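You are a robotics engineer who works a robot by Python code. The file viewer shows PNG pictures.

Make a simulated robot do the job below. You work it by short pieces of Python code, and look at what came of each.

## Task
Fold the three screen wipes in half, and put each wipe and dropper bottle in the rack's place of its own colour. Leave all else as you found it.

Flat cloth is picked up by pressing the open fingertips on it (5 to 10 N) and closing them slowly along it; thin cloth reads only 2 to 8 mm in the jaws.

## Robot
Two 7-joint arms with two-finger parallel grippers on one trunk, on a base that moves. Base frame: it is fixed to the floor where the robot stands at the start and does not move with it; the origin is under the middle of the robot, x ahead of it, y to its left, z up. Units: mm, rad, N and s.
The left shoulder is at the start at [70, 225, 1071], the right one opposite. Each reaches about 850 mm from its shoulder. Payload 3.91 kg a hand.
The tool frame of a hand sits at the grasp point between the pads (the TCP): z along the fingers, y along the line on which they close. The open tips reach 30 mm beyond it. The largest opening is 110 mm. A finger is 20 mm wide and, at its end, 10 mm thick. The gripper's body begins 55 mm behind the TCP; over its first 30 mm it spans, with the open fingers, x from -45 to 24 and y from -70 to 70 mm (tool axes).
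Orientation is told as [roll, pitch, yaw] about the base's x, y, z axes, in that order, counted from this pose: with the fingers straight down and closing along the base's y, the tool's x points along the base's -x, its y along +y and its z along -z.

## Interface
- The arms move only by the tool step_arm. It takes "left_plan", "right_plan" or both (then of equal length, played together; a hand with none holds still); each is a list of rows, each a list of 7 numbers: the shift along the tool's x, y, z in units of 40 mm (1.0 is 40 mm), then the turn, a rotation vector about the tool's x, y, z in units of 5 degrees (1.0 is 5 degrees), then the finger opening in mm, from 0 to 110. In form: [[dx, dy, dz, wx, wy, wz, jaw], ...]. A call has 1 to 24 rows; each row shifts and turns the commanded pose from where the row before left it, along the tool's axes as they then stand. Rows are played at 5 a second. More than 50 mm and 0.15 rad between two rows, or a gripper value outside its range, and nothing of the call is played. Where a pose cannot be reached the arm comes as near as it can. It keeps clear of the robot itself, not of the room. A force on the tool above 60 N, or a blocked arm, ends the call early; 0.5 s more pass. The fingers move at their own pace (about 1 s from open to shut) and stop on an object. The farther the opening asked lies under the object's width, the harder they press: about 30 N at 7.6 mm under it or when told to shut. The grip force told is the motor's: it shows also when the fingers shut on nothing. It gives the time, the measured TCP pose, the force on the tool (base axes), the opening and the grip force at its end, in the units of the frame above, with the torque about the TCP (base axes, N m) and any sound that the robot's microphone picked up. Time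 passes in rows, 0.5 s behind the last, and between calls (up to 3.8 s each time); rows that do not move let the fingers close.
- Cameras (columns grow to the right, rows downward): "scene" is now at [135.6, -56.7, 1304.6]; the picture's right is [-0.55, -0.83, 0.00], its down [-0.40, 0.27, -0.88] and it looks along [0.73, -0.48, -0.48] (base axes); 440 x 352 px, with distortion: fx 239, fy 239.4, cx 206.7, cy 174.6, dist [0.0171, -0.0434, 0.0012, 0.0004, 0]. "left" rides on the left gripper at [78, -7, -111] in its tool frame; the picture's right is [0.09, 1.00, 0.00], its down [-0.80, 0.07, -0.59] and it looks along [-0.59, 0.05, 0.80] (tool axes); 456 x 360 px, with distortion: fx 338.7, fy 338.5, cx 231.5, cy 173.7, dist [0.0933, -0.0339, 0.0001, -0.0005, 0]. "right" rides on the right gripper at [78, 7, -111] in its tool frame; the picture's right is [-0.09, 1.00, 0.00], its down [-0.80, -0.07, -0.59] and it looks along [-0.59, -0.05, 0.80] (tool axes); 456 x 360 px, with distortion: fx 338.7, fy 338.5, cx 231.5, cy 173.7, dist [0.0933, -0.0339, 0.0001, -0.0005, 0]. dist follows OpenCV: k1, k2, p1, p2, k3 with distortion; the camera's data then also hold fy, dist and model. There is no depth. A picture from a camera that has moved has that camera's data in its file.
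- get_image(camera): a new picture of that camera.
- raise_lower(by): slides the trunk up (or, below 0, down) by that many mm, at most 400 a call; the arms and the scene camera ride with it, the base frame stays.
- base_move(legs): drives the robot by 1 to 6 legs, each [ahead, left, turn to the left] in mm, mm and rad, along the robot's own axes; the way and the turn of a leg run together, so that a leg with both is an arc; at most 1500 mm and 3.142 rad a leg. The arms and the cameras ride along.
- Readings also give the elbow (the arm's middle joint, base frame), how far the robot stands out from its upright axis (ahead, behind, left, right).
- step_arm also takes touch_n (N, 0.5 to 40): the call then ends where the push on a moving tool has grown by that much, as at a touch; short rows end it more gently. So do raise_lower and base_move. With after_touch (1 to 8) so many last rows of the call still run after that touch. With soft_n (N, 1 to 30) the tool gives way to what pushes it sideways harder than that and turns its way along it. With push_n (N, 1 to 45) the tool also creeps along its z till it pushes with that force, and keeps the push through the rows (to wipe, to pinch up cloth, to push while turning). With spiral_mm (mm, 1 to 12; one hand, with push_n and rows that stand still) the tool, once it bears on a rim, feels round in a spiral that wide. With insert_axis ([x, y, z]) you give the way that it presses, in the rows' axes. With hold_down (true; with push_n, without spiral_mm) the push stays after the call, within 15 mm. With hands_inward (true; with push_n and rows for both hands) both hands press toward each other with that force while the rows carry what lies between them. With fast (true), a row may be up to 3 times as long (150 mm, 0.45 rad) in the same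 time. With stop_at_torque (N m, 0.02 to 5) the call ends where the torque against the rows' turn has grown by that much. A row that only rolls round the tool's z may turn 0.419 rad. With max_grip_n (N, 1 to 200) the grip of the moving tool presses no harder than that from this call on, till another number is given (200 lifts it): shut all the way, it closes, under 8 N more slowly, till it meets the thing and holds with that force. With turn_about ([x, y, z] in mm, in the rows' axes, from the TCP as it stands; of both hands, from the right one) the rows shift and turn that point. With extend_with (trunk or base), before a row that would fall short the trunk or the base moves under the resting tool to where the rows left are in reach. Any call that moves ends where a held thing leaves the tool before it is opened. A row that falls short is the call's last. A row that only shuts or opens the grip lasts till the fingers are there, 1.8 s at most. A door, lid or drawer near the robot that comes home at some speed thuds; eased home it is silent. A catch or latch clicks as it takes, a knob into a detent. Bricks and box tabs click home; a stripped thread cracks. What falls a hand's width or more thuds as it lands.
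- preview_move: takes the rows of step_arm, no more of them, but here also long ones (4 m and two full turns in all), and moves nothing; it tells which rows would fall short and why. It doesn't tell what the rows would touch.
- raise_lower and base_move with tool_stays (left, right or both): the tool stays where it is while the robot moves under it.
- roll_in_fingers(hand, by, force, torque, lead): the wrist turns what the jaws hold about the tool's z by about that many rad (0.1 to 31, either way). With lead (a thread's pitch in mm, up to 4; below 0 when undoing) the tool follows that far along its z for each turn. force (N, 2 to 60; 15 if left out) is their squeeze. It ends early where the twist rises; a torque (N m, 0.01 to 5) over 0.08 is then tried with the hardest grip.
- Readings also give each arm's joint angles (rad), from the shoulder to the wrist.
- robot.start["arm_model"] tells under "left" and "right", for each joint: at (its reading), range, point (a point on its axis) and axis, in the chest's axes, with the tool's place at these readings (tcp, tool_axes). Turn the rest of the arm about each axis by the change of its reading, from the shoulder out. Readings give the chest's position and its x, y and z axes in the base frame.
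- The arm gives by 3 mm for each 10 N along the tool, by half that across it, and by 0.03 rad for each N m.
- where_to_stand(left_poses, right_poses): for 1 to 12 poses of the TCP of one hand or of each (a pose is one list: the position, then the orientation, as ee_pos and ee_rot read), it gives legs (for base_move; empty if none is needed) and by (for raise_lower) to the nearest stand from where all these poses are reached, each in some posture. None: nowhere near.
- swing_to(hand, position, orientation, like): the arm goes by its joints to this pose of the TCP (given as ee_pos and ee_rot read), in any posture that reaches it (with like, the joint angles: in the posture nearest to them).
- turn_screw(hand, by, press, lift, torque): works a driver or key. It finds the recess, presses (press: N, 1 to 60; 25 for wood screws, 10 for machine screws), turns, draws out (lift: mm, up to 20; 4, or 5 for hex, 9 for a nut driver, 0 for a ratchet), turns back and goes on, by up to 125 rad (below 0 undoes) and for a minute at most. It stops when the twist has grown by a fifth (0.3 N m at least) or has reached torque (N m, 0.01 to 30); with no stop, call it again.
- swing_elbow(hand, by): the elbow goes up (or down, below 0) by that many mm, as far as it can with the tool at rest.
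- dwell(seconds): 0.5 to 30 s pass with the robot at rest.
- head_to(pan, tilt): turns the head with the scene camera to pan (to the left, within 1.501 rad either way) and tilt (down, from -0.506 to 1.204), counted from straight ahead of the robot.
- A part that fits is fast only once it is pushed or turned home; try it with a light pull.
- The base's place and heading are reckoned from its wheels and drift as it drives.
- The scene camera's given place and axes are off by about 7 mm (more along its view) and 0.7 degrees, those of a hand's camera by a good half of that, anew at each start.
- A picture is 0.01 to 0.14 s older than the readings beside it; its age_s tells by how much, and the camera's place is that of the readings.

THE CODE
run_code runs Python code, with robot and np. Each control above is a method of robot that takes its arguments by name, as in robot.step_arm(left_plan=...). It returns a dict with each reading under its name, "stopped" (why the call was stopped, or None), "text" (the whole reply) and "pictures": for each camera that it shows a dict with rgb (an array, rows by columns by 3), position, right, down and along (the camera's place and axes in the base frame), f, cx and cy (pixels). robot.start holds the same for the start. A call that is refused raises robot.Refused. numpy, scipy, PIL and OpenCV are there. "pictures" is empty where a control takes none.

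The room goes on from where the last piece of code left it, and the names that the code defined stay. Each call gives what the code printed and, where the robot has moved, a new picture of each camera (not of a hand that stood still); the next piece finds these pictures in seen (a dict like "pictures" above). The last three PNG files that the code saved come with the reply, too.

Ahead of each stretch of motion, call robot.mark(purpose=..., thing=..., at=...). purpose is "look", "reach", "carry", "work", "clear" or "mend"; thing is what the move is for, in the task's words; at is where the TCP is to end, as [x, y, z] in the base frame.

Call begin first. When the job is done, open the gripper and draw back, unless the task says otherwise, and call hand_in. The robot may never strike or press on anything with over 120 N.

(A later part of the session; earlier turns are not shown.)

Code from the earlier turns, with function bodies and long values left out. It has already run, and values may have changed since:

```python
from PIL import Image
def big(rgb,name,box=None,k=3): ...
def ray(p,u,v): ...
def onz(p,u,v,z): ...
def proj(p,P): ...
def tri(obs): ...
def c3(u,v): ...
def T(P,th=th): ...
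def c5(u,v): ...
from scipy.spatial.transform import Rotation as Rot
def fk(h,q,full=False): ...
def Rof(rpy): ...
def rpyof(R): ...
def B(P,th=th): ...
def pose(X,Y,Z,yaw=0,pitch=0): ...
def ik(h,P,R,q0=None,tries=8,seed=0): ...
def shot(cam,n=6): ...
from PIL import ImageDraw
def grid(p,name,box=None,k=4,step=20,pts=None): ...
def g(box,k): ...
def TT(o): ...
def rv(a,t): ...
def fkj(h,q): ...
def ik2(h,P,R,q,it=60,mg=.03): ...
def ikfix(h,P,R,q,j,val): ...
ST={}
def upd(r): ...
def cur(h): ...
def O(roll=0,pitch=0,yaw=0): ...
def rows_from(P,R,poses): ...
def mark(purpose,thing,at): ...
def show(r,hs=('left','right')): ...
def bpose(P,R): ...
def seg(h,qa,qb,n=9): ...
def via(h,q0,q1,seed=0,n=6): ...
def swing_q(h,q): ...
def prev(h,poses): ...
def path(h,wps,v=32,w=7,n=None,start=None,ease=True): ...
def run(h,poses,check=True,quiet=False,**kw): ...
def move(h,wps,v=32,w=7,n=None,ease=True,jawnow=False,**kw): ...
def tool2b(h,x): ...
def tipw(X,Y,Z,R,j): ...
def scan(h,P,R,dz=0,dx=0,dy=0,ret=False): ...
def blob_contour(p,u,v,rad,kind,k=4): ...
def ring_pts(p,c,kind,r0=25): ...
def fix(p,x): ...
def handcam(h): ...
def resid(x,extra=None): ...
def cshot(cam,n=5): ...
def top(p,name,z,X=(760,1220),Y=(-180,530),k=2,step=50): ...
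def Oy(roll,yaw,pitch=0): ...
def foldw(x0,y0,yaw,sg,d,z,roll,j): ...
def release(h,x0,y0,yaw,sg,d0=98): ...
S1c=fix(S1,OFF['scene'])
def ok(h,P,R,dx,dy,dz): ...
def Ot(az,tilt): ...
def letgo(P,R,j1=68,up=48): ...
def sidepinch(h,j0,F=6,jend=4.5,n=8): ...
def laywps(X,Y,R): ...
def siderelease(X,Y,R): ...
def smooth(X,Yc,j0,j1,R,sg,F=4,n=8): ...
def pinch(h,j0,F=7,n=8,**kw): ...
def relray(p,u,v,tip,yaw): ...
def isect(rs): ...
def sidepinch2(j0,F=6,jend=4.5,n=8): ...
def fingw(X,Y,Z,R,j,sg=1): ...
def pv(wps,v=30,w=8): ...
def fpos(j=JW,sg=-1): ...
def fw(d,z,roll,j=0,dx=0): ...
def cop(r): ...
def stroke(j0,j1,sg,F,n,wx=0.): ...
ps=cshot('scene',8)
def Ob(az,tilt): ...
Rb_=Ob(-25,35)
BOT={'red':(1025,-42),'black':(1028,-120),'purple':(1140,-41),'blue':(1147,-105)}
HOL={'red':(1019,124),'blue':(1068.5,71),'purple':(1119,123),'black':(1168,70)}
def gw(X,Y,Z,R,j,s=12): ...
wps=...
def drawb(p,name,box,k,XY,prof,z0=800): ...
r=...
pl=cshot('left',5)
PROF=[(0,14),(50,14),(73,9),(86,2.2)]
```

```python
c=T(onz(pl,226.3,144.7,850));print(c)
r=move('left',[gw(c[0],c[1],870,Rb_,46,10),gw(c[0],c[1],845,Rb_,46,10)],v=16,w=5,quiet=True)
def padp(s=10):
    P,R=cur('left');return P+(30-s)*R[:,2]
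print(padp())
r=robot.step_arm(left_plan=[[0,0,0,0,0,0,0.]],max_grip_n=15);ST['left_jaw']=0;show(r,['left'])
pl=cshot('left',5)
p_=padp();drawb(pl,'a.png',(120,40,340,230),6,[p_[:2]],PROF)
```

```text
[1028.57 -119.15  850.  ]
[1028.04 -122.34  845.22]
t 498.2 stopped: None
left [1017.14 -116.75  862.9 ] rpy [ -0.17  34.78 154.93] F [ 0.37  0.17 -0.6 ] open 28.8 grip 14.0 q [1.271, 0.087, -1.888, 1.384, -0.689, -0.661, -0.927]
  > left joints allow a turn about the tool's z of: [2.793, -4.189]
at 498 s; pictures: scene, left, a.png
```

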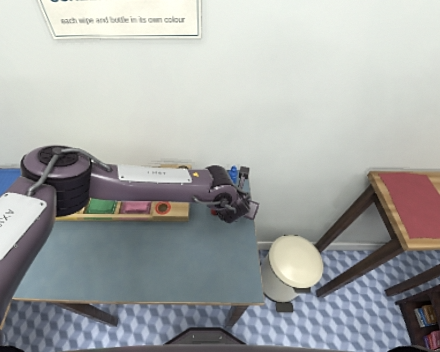

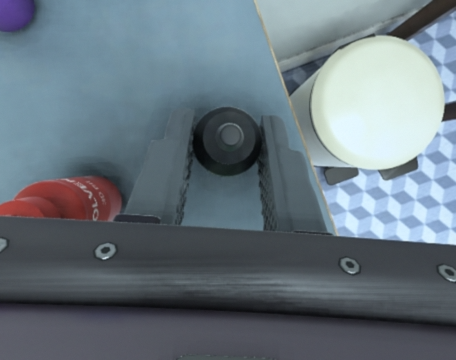

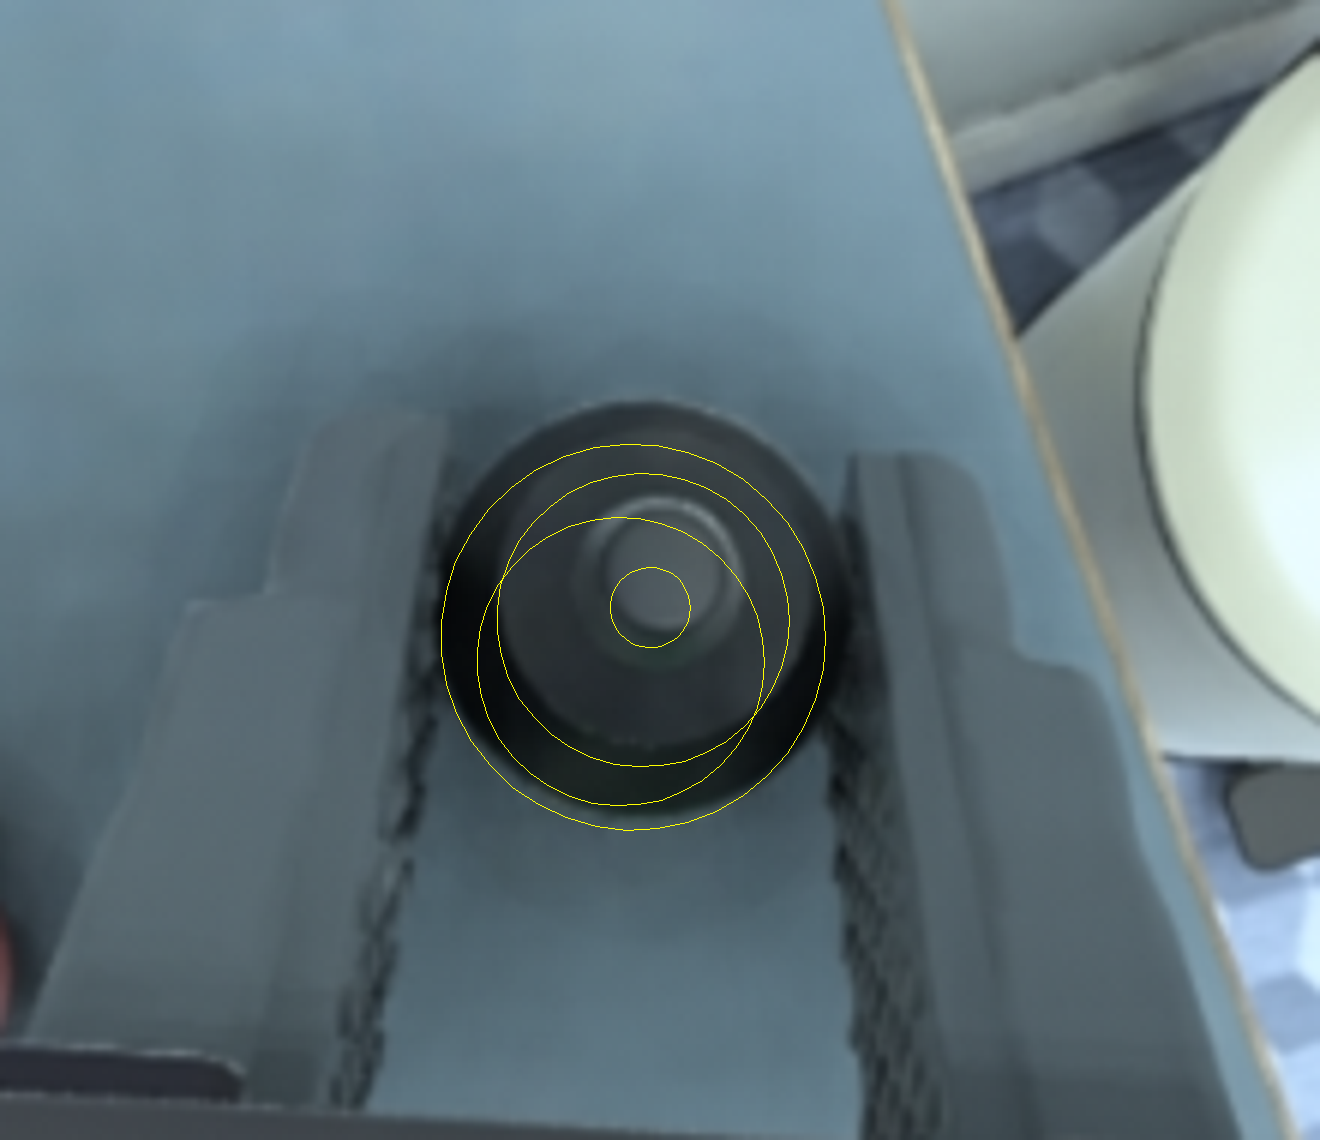

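```python
import inspect
print(BOT,HOL,padp(),ST.keys())
pl=cshot('left','a.png') if False else None
```

```text
{'red': (1025, -42), 'black': (1028, -120), 'purple': (1140, -41), 'blue': (1147, -105)} {'red': (1019, 124), 'blue': (1068.5, 71), 'purple': (1119, 123), 'black': (1168, 70)} [1027.5  -121.53  846.47] dict_keys(['stopped', 'clock', 'left_ee_pos', 'left_ee_rot', 'left_contact_force', 'left_ft_torque', 'left_opening', 'left_grasp_force', 'left_joint angles', 'left_elbow', 'right_ee_pos', 'right_ee_rot', 'right_contact_force', 'right_ft_torque', 'right_opening', 'right_grasp_force', 'right_joint angles', 'right_elbow', 'trunk travel left (down, up)', 'robot x, y, heading', 'stands out', 'chest position', 'chest axes', 'head pan, tilt', 'arm_model', "left joints allow a turn about the tool's z of", 'left_jaw', 'stopped in row 7 (left hand)', 'left_mean force', 'right_mean force', 'stopped in row 3 (left hand)', 'stopped in row 5 (left hand)', 'stopped in row 4 (left hand)', 'stopped in row 6 (left hand)', 'stopped in row 2 (left hand)'])
at 498 s; pictures: none, as the robot has not moved
```

```python
pl=cshot('left',5);ps=cshot('scene',5)
print(T(onz(pl,227,141,850)))
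drawb(pl,'a.png',np.array([0,0,456,360]),2,[(1029,-123)],PROF)
grid(ps,'b.png',k=3)
print(Rb_, cur('left'))
```

```text
[1029.2  -123.03  850.  ]
[[ 0.74 -0.42  0.52]
 [-0.35 -0.91 -0.24]
 [ 0.57  0.   -0.82]] (array([1017.14, -116.75,  862.9 ]), array([[ 0.74, -0.42,  0.52],
       [-0.35, -0.91, -0.24],
       [ 0.57, -0.  , -0.82]]))
at 498 s; pictures: a.png, b.png
```

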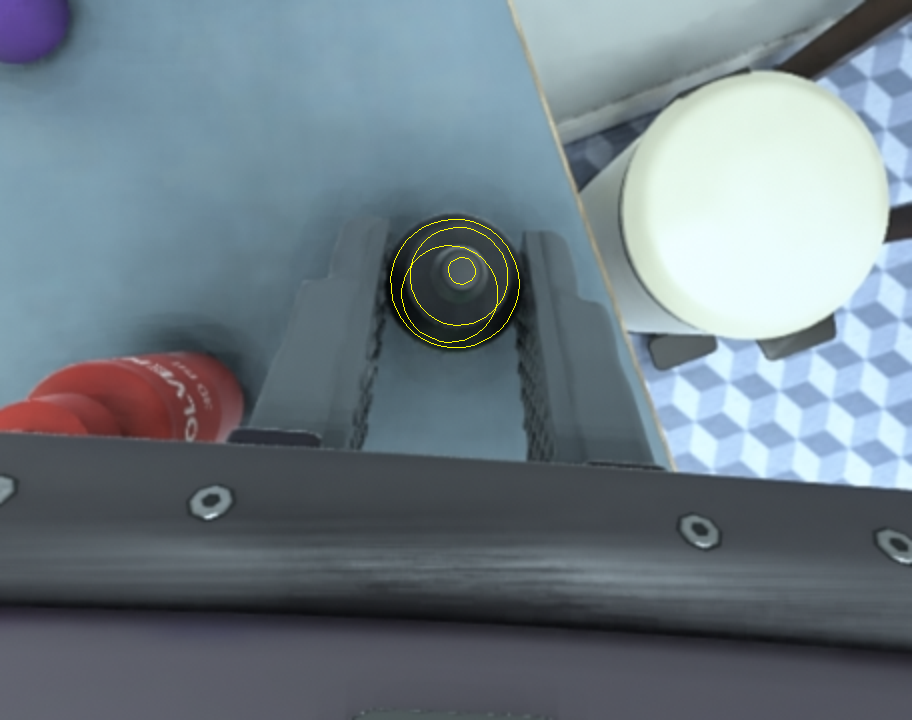

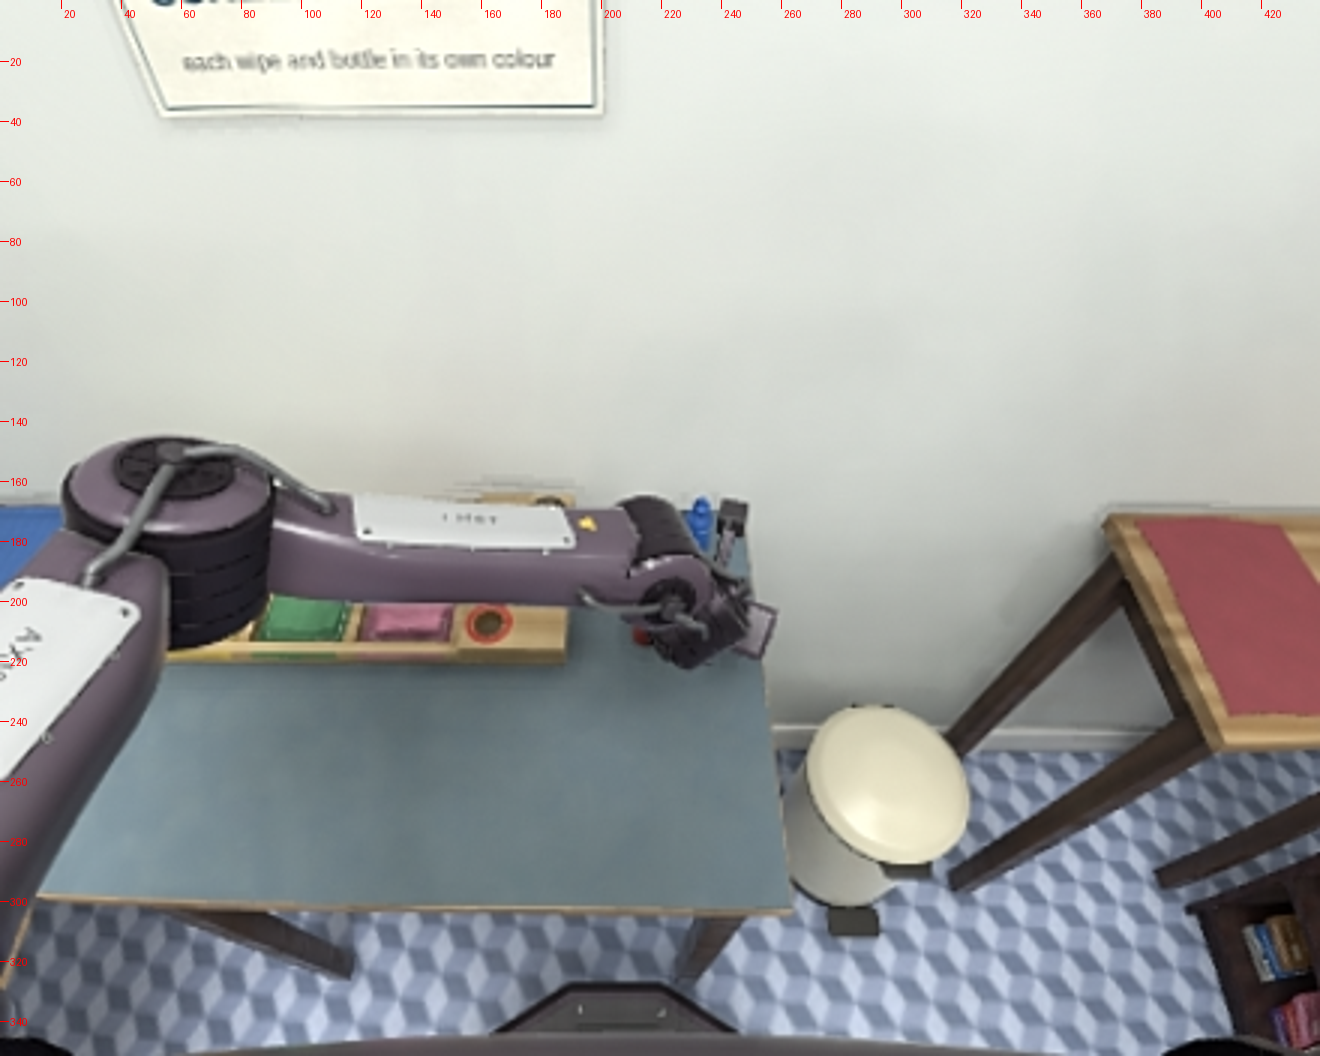

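```python
off=np.array([1.6,-1.4])
hx,hy=np.array(HOL['black'])-off
mark('carry','black dropper bottle',gw(hx,hy,857,Rb_,0,10)[0])
wps=[gw(1027.5,-121.5,885,Rb_,0,10),gw(1040,-104,940,Rb_,0,10),gw(1090,-35,950,Rb_,0,10),gw(hx-14,hy-19,935,Rb_,0,10),gw(hx,hy,900,Rb_,0,10)]
r=move('left',wps,v=30)
print(padp())
pl=cshot('left',5)
bx=padp()[:2]+off
drawb(pl,'a.png',np.array([100,20,360,260]),4,[HOL['black']],[(0,16),(0,23)],z0=834)
```

```text
t 501.8 stopped: None
left [1156.3    78.08  915.8 ] rpy [  0.    35.35 155.1 ] F [-0.27  0.17 -0.3 ] open 28.8 grip 14.3 q [1.401, 0.513, -1.826, 1.337, -0.616, -0.283, -1.283]
  > left joints allow a turn about the tool's z of: [2.269, -6.109]
[1166.79   73.21  899.49]
at 502 s; pictures: scene, left, a.png
```

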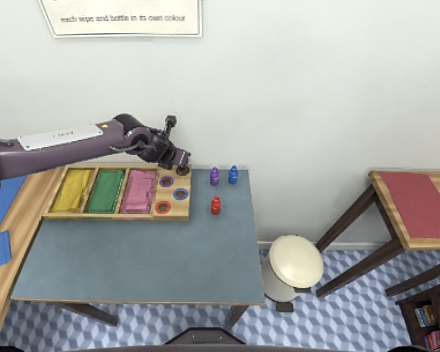

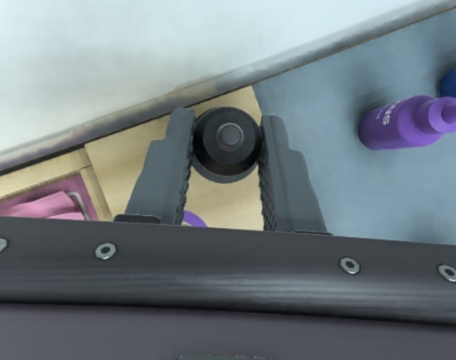

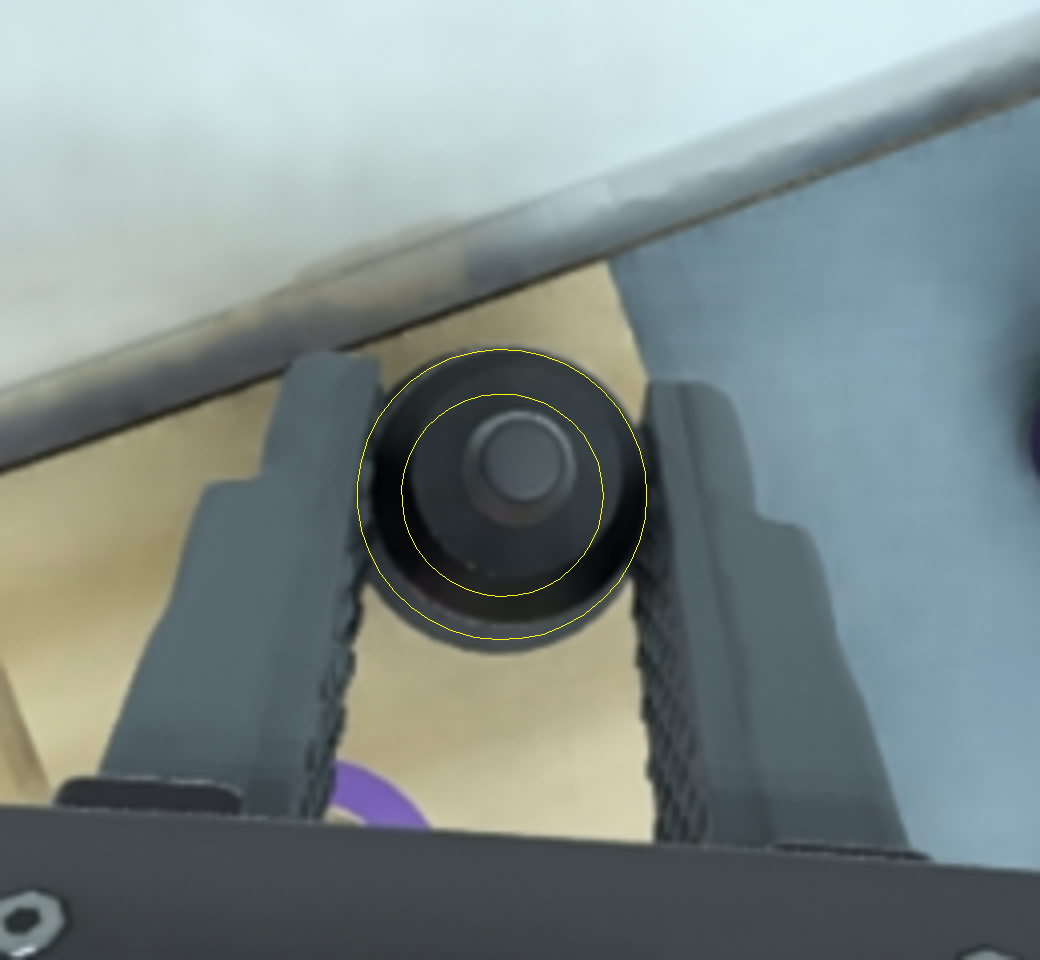

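```python
tx,ty=1165.5,72.3
r=move('left',[gw(tx,ty,885,Rb_,0,10),gw(tx,ty,846,Rb_,0,10)],v=5,ease=False,touch_n=4)
print(padp())
```

```text
t 503.5 stopped: stopped in row 6 (left hand): the force on the tool changed by as much as was asked; the commanded pose now lies on the row's line, as far along as the tool got
left [1155.45   77.39  895.3 ] rpy [ -0.    35.35 155.21] F [ 1.89 -0.27  0.8 ] open 28.8 grip 14.6 q [1.372, 0.485, -1.855, 1.292, -0.567, -0.276, -1.293]
  > left joints allow a turn about the tool's z of: [2.269, -5.76]
  > stopped in row 6 (left hand): the force on the tool changed by as much as was asked; the commanded pose now lies on the row's line, as far along as the tool got
[1165.95   72.54  878.99]
at 503 s; pictures: scene, left
```

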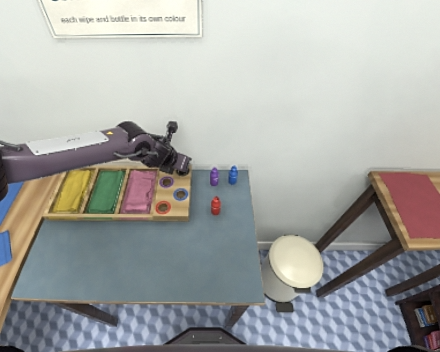

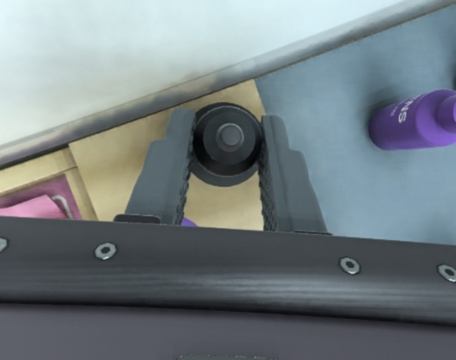

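```python
pl=cshot('left',7)
bx=padp()[:2]+off;print(bx)
box=np.array([170,80,290,200]);k=8
drawb(pl,'a.png',box,k,[bx],[(0,14.5),(1,24),(50,14.5),(86,2.2)],z0=833)
im=Image.fromarray((255*(pl['rgb']/255.)**0.55).astype(np.uint8));grid(np.array(im),'b.png',tuple(box),k,10)
r=robot.dwell(seconds=0.5) if False else None
```

```text
[1167.55   71.14]
at 503 s; pictures: a.png, b.png
```

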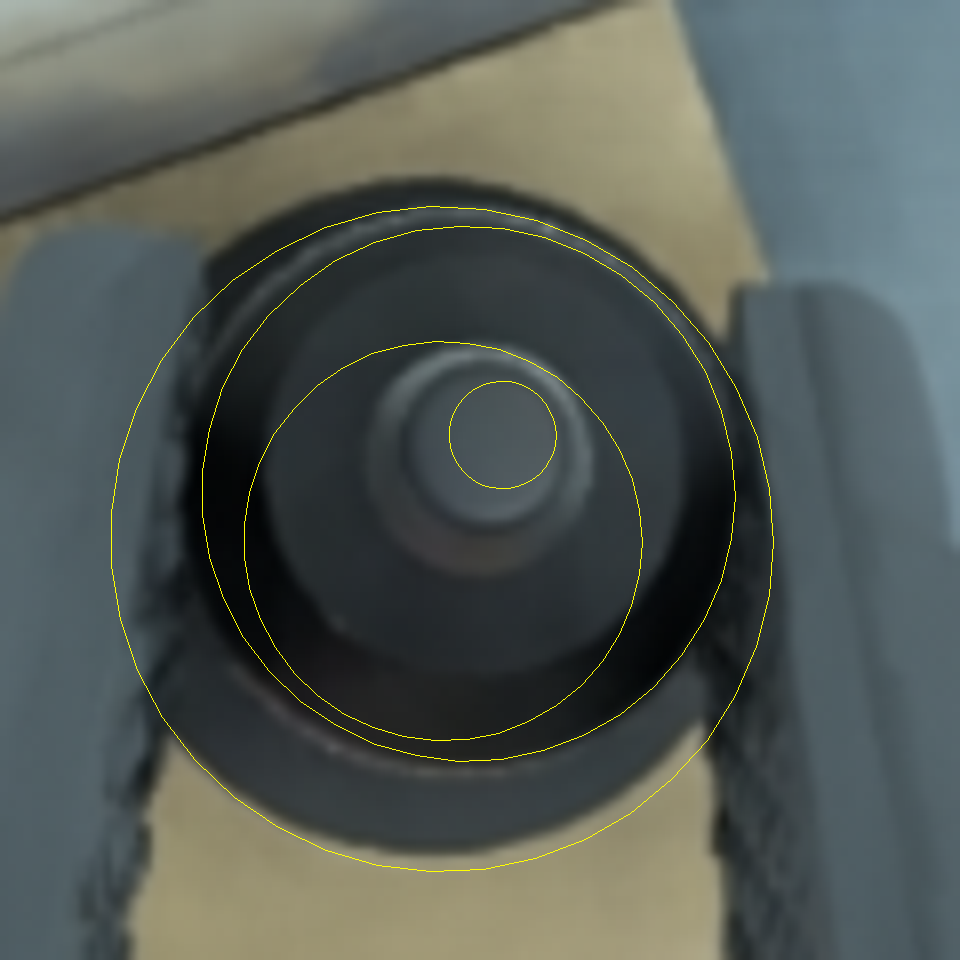

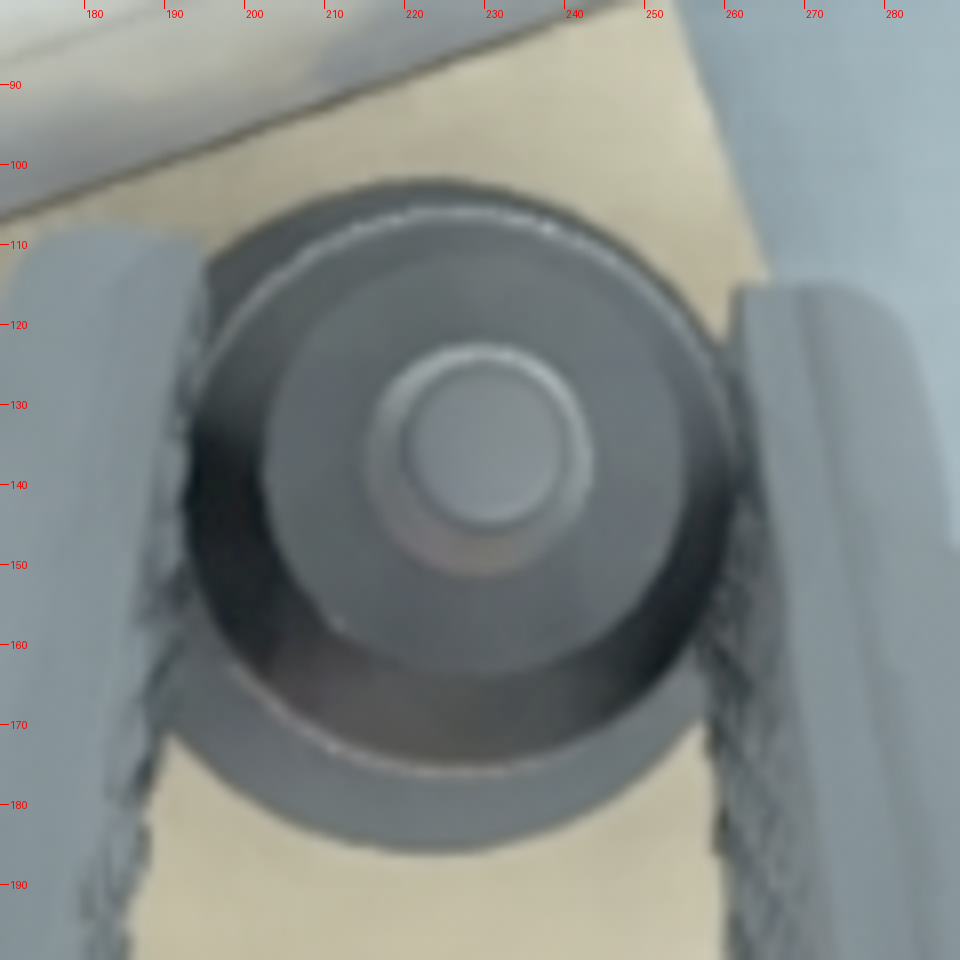

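```python
tx,ty=1167.6,72.4
r=move('left',[gw(tx,ty,878,Rb_,0,10),gw(tx,ty,846,Rb_,0,10)],v=5,ease=False,touch_n=6)
print(padp())
```

```text
t 505.6 stopped: stopped in row 7 (left hand): the force on the tool changed by as much as was asked; the commanded pose now lies on the row's line, as far along as the tool got
left [1156.66   76.05  874.9 ] rpy [  0.    34.78 154.7 ] F [ 1.97 -0.84  1.3 ] open 28.9 grip 14.4 q [1.335, 0.459, -1.868, 1.232, -0.531, -0.255, -1.323]
  > left joints allow a turn about the tool's z of: [2.094, -5.585]
  > stopped in row 7 (left hand): the force on the tool changed by as much as was asked; the commanded pose now lies on the row's line, as far along as the tool got
[1166.97   71.18  858.47]
at 506 s; pictures: scene, left
```

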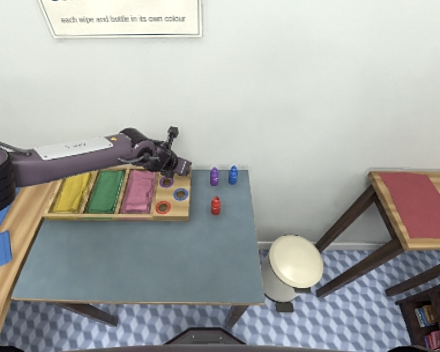

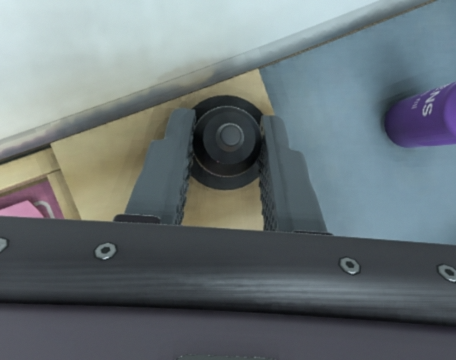

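```python
p=padp()
mark('clear','black dropper bottle',gw(p[0]-8,p[1],925,Rb_,46,10)[0])
r=robot.step_arm(left_plan=[[0,0,0,0,0,0,46.]]);upd(r);ST['left_jaw']=46
print(r['left_opening'])
X,Y=1139.5-1,-40.5+.5
mark('reach','purple dropper bottle',gw(X,Y,846,Rb_,46,10)[0])
r=move('left',[gw(p[0]-3,p[1]+1,890,Rb_,46,10),gw(p[0]-14,p[1]-8,930,Rb_,46,10),gw(X,Y+20,932,Rb_,46,10),gw(X,Y,906,Rb_,46,10)],v=30)
print(padp())
pl=cshot('left',5)
drawb(pl,'a.png',np.array([130,40,330,240]),5,[(1139.5,-40.5)],PROF)
ps=cshot('scene',5);grid(ps,'b.png',(130,140,260,230),8)
```

```text
45.6
t 508.7 stopped: None
left [1127.22  -37.5   924.5 ] rpy [ -0.29  35.12 154.99] F [ 0.03 -0.36 -0.6 ] open 45.6 grip 0.0 q [1.382, 0.26, -1.775, 1.285, -0.728, -0.421, -1.124]
  > left joints allow a turn about the tool's z of: [2.443, -4.712]
[1137.69  -42.27  908.14]
at 509 s; pictures: scene, left, a.png, b.png
```

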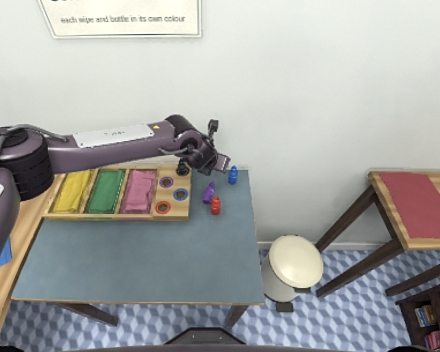

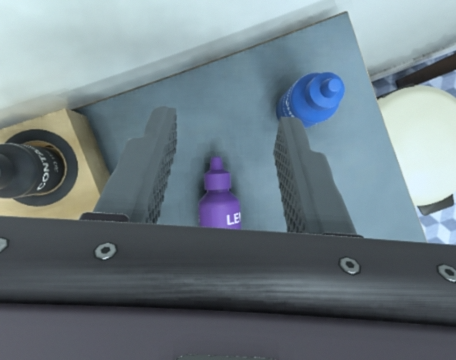

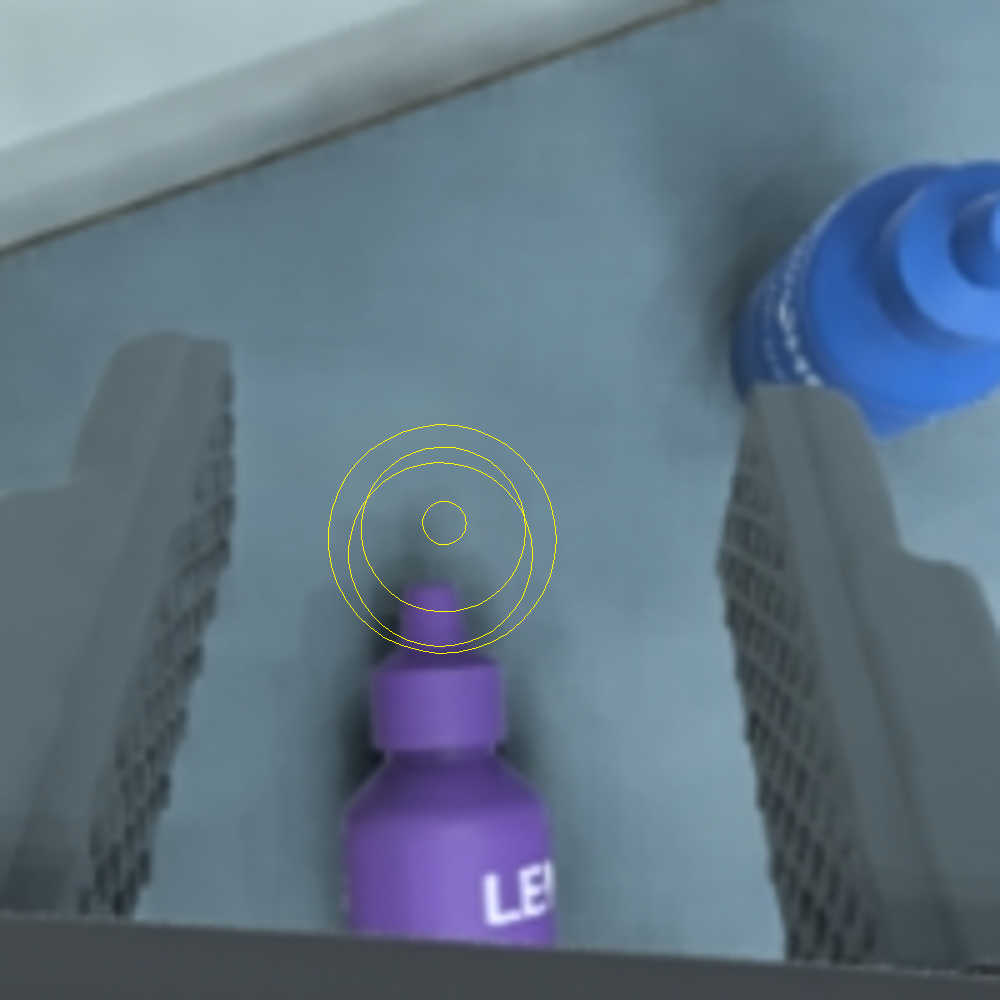

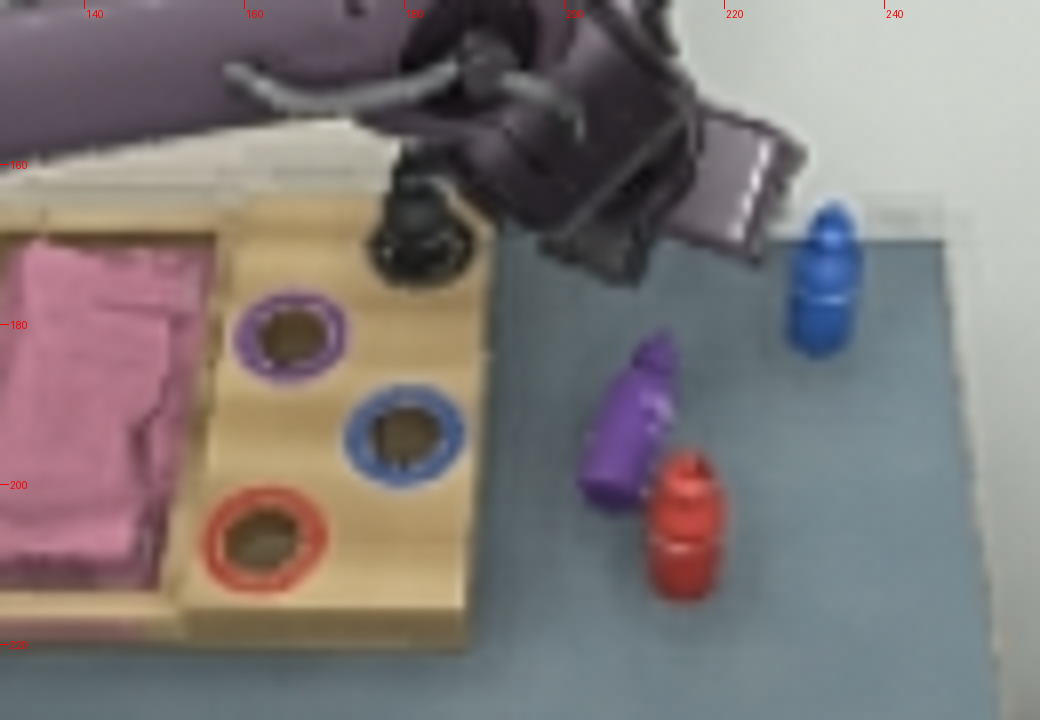

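```python
print(r['text'])
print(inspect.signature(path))
pl=cshot('left',7);ps=cshot('scene',9)
grid(pl,'a.png',k=2)
grid(ps,'b.png',(180,155,250,220),14,10)
for uv in [(216,157),(217,173),(218,190),(219,205),(220,226)]: print(uv,T(onz(pl,*uv,814.5)))
for uv in [(212,181),(206,199)]: print(uv,T(onz(ps,*uv,814.5)))
print(T(pl['position']))
```

```text
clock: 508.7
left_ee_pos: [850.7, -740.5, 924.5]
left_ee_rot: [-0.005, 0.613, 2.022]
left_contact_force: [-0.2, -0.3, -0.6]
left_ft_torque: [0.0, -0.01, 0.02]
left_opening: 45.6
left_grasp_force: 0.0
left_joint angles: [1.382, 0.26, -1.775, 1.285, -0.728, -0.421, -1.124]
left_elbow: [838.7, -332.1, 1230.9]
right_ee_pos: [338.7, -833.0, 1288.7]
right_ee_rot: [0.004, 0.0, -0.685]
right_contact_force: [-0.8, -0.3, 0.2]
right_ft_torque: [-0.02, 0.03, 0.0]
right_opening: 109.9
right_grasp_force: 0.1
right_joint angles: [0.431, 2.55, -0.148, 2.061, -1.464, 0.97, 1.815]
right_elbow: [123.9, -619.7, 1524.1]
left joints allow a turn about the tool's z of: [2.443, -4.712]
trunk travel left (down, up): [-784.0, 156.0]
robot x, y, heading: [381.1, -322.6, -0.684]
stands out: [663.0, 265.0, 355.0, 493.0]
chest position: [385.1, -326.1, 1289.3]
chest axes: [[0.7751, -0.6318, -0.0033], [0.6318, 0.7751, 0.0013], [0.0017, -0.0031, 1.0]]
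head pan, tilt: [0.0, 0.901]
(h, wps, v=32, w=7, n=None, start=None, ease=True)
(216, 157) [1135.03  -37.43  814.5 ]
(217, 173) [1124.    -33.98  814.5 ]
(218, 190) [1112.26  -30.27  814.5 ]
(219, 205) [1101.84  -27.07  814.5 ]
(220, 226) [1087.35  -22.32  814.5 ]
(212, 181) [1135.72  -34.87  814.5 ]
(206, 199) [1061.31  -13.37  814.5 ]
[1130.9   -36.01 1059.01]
at 509 s; pictures: a.png, b.png
```

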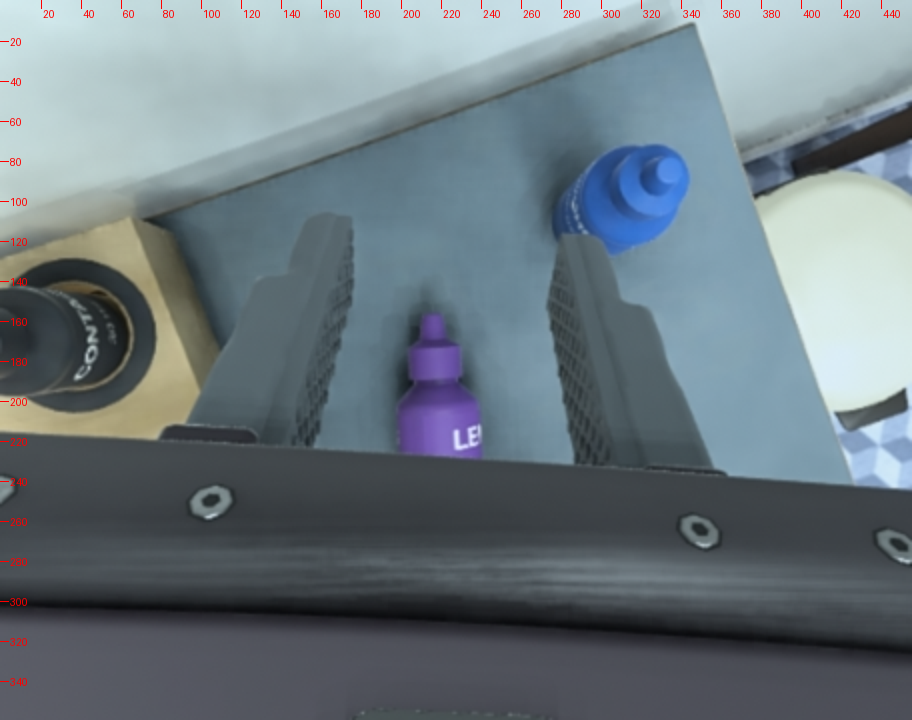

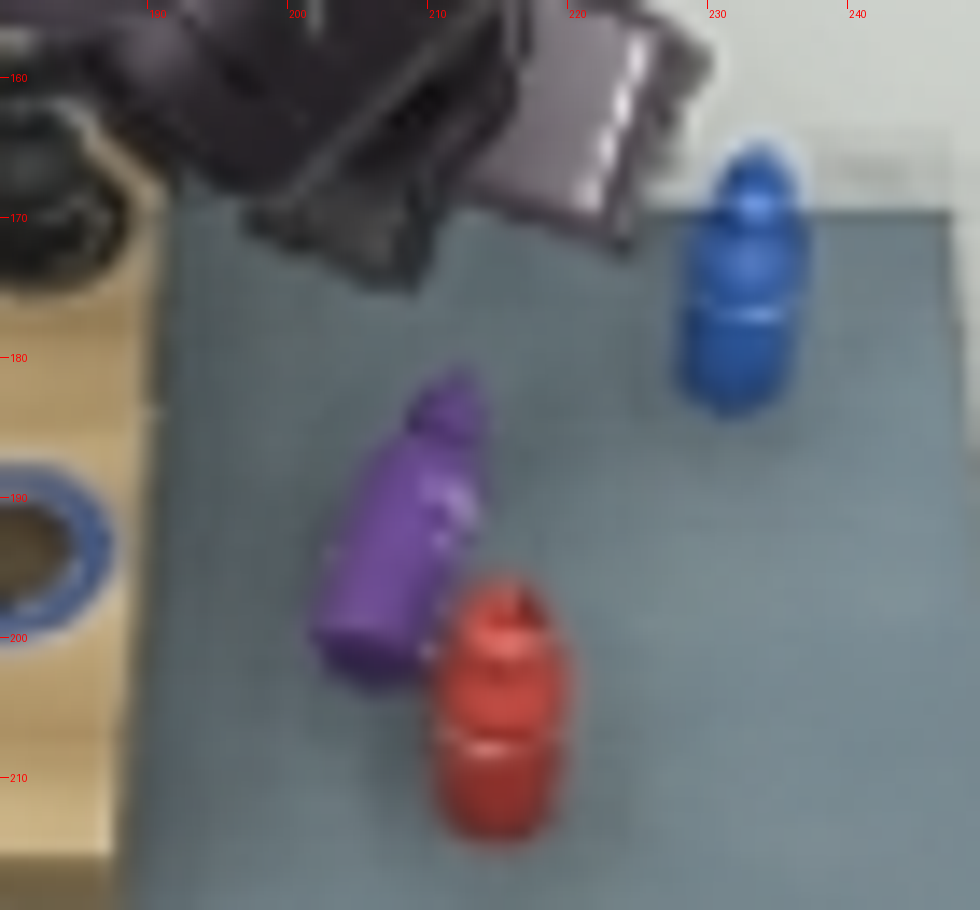

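```python
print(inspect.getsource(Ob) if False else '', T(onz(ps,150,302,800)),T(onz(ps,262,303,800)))
az=-17.6;a=np.array([np.cos(np.radians(az)),np.sin(np.radians(az))])
tip=np.array([1135,-37.4]);g=tip-41*a;print(g)
R1=Ob(az,3);print(R1,Ob(az,-35))
for (sx,sy,az2) in [(830,20,-17.6),(850,60,-50),(880,60,-70),(870,0,20),(880,0,50)]:
  for azf in (-25,):
    R2=Ob(az2,3);R3=Ob(az2,-35);R4=Ob(azf,55)
    wps=[gw(g[0],g[1],870,R1,46,10),gw(g[0],g[1],814,R1,46,10),gw(g[0],g[1],910,R1,46,10),gw(sx,sy,880,R2,46,10),gw(sx,sy,814,R2,46,10),gw(sx,sy,816,R3,46,10),gw(sx,sy,900,Ob(az2,-20),46,10),gw(1000,100,940,Ob(azf,30),46,10),gw(1119,123,910,R4,46,10),gw(1119,123,856,R4,46,10)]
    print(sx,sy,az2,azf);pv(wps)
```

```text
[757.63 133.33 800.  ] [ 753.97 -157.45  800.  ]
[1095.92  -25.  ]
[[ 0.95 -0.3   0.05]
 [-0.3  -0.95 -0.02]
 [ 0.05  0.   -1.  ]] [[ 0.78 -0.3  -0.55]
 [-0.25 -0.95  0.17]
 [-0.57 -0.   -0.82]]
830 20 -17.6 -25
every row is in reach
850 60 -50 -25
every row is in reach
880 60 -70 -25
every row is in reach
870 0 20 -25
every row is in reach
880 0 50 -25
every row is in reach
at 509 s; pictures: scene
```

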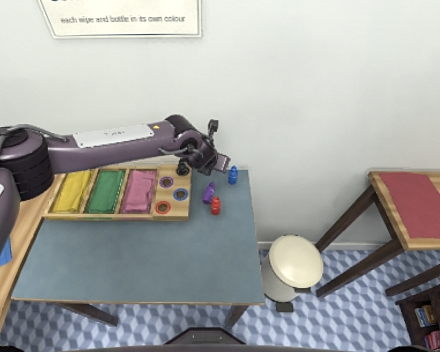

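```python
mark('mend','purple dropper bottle',gw(g[0],g[1],814,R1,46,10)[0])
r=move('left',[gw(g[0]+6,g[1]-2,895,Ob(az,10),46,10),gw(g[0],g[1],862,R1,46,10)],v=18,w=6)
print(padp())
pl=cshot('left',5)
def drawl(p,name,box,k,tip,a,z=814.5,L=85):
    n=np.array([-a[1],a[0]]);pts=[]
    for s,r_ in [(0,3),(12,5),(12,9),(25,9),(35,14.7),(L,14.7)]: pts.append((s,r_))
    pts=pts+[(s,-r_) for s,r_ in pts[::-1]]+pts[:1]
    im=Image.fromarray(p['rgb']).crop(tuple(box)).resize(((box[2]-box[0])*k,(box[3]-box[1])*k),Image.BICUBIC);d=ImageDraw.Draw(im)
    q=(proj(p,[B([*(tip-s*a+r_*n),z]) for s,r_ in pts])+.5-np.array(box[:2]))*k
    d.line([tuple(x) for x in q],fill='yellow');im.save(name)
drawl(pl,'a.png',[110,0,350,240],4,tip,a)
```

```text
t 511.8 stopped: None
left [1097.21  -21.69  880.3 ] rpy [  0.17   2.92 162.43] F [-0.25  0.31 -0.5 ] open 45.6 grip 0.1 q [1.349, -0.182, -1.768, 0.492, -1.253, 0.01, -1.176]
  > left joints allow a turn about the tool's z of: [2.443, -5.585]
[1098.17  -22.05  860.33]
at 512 s; pictures: scene, left, a.png
```

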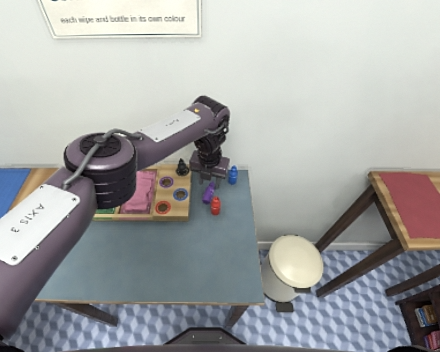

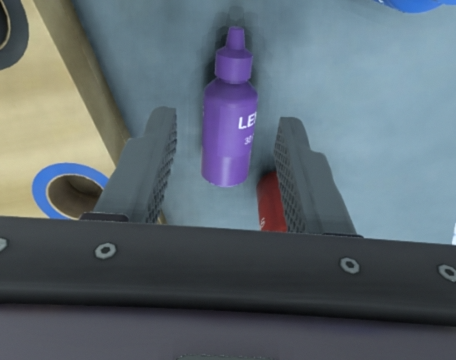

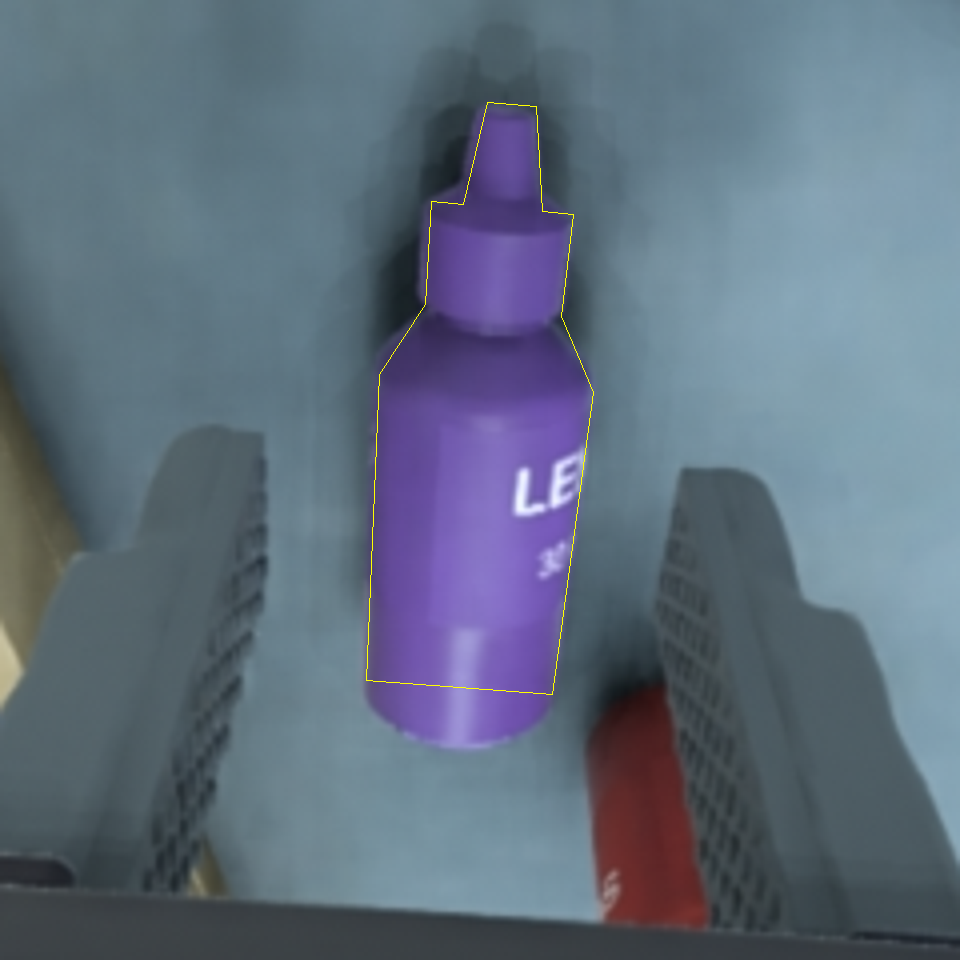

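```python
r=move('left',[gw(g[0],g[1]+.2,840,R1,46,10),gw(g[0],g[1]+.2,815,R1,46,10)],v=14)
print(padp())
if not r['stopped'] and abs(T(r['left_contact_force'])[2])<4:
    r=robot.step_arm(left_plan=[[0,0,0,0,0,0,0.]],max_grip_n=15);ST['left_jaw']=0;show(r,['left'])
print(padp())
pl=cshot('left',5);drawl(pl,'a.png',[110,0,350,240],4,tip,a)
```

```text
t 514.6 stopped: None
left [1093.67  -24.31  835.8 ] rpy [  0.11   2.92 162.32] F [-0.2   0.09  0.3 ] open 45.6 grip 0.1 q [1.021, -0.175, -0.77, 0.391, -1.086, -0.951, -1.834]
  > left joints allow a turn about the tool's z of: [1.222, -2.793]
[1094.63  -24.66  815.83]
t 516.0 stopped: None
left [1094.    -24.56  836.2 ] rpy [ -0.4    2.98 162.32] F [0.25 0.33 0.6 ] open 28.9 grip 12.9 q [1.023, -0.178, -0.771, 0.387, -1.082, -0.953, -1.836]
  > left joints allow a turn about the tool's z of: [1.222, -2.793]
[1095.04  -24.74  816.23]
at 516 s; pictures: scene, left, a.png
```

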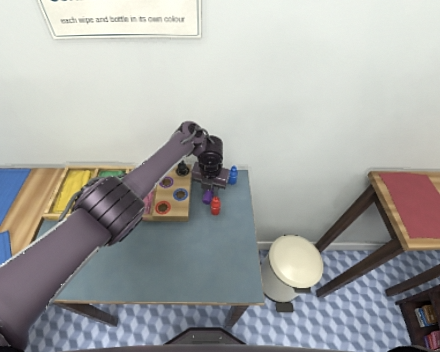

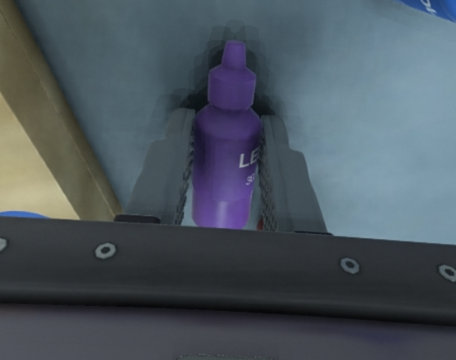

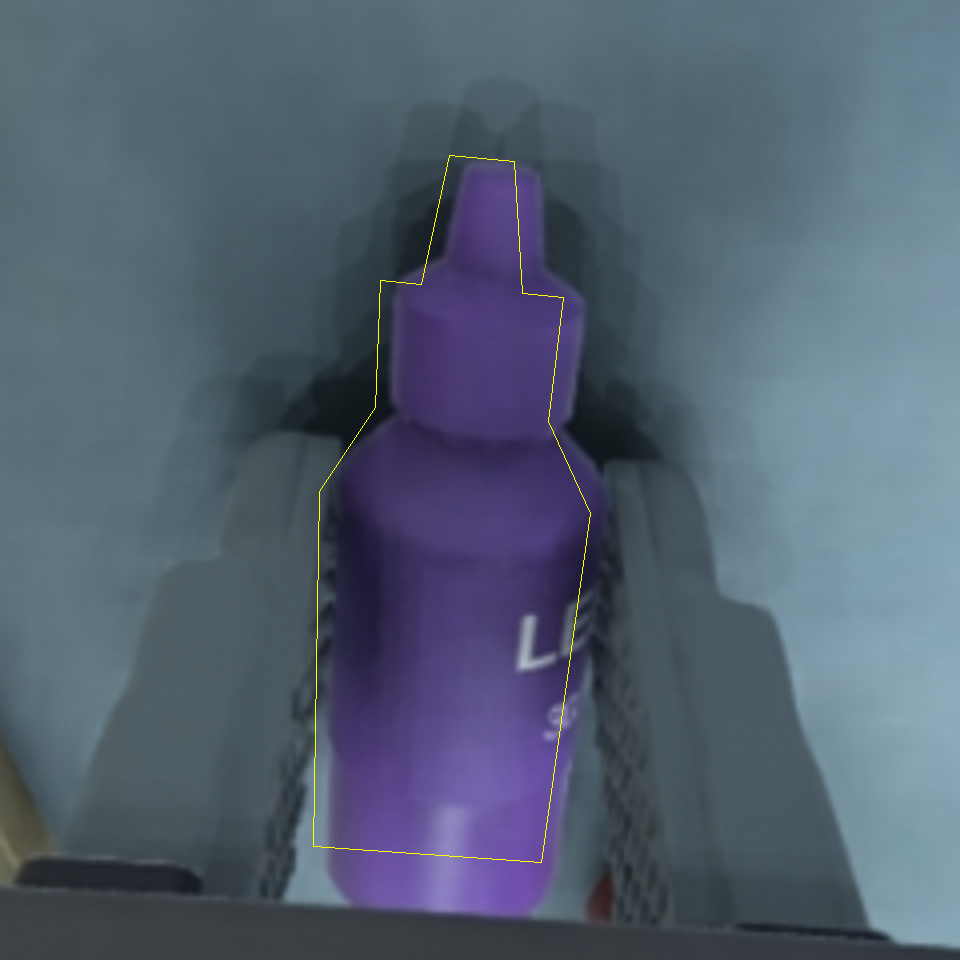

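```python
az2=-25;sx,sy=825,25
R2=Ob(az2,3);R3=Ob(az2,-35)
mark('mend','purple dropper bottle',gw(sx,sy,816,R2,0,10)[0])
r=move('left',[gw(1097,-22,865,R1,0,10),gw(1085,0,918,R1,0,10),gw(1000,22,928,R1,0,10),gw(890,25,905,R2,0,10),gw(sx+5,sy,855,R2,0,10),gw(sx,sy,826,R2,0,10)],v=28)
print(padp())
if not r['stopped']:
    p=padp()
    r=move('left',[gw(p[0],p[1],812,R2,0,10)],v=4,ease=False,touch_n=3)
print(padp())
pl=cshot('left',5)
a2=np.array([np.cos(np.radians(az2)),np.sin(np.radians(az2))]);tip2=padp()[:2]+41.5*a2
drawl(pl,'a.png',[110,0,350,240],4,tip2,a2)
```

```text
t 521.5 stopped: None
left [823.21  23.53 841.7 ] rpy [  0.11   3.27 155.21] F [0.54 0.44 0.6 ] open 28.9 grip 13.7 q [1.37, 0.309, -2.023, 1.897, -1.108, -0.393, -0.459]
  > left joints allow a turn about the tool's z of: [2.793, -3.665]
[824.23  23.01 821.73]
t 522.6 stopped: None
left [824.96  23.27 834.7 ] rpy [  0.06   2.98 154.53] F [-0.72 -0.07  1.2 ] open 28.9 grip 13.6 q [1.358, 0.304, -2.033, 1.878, -1.093, -0.396, -0.483]
  > left joints allow a turn about the tool's z of: [2.793, -3.665]
[825.89  22.81 814.73]
at 523 s; pictures: scene, left, a.png
```

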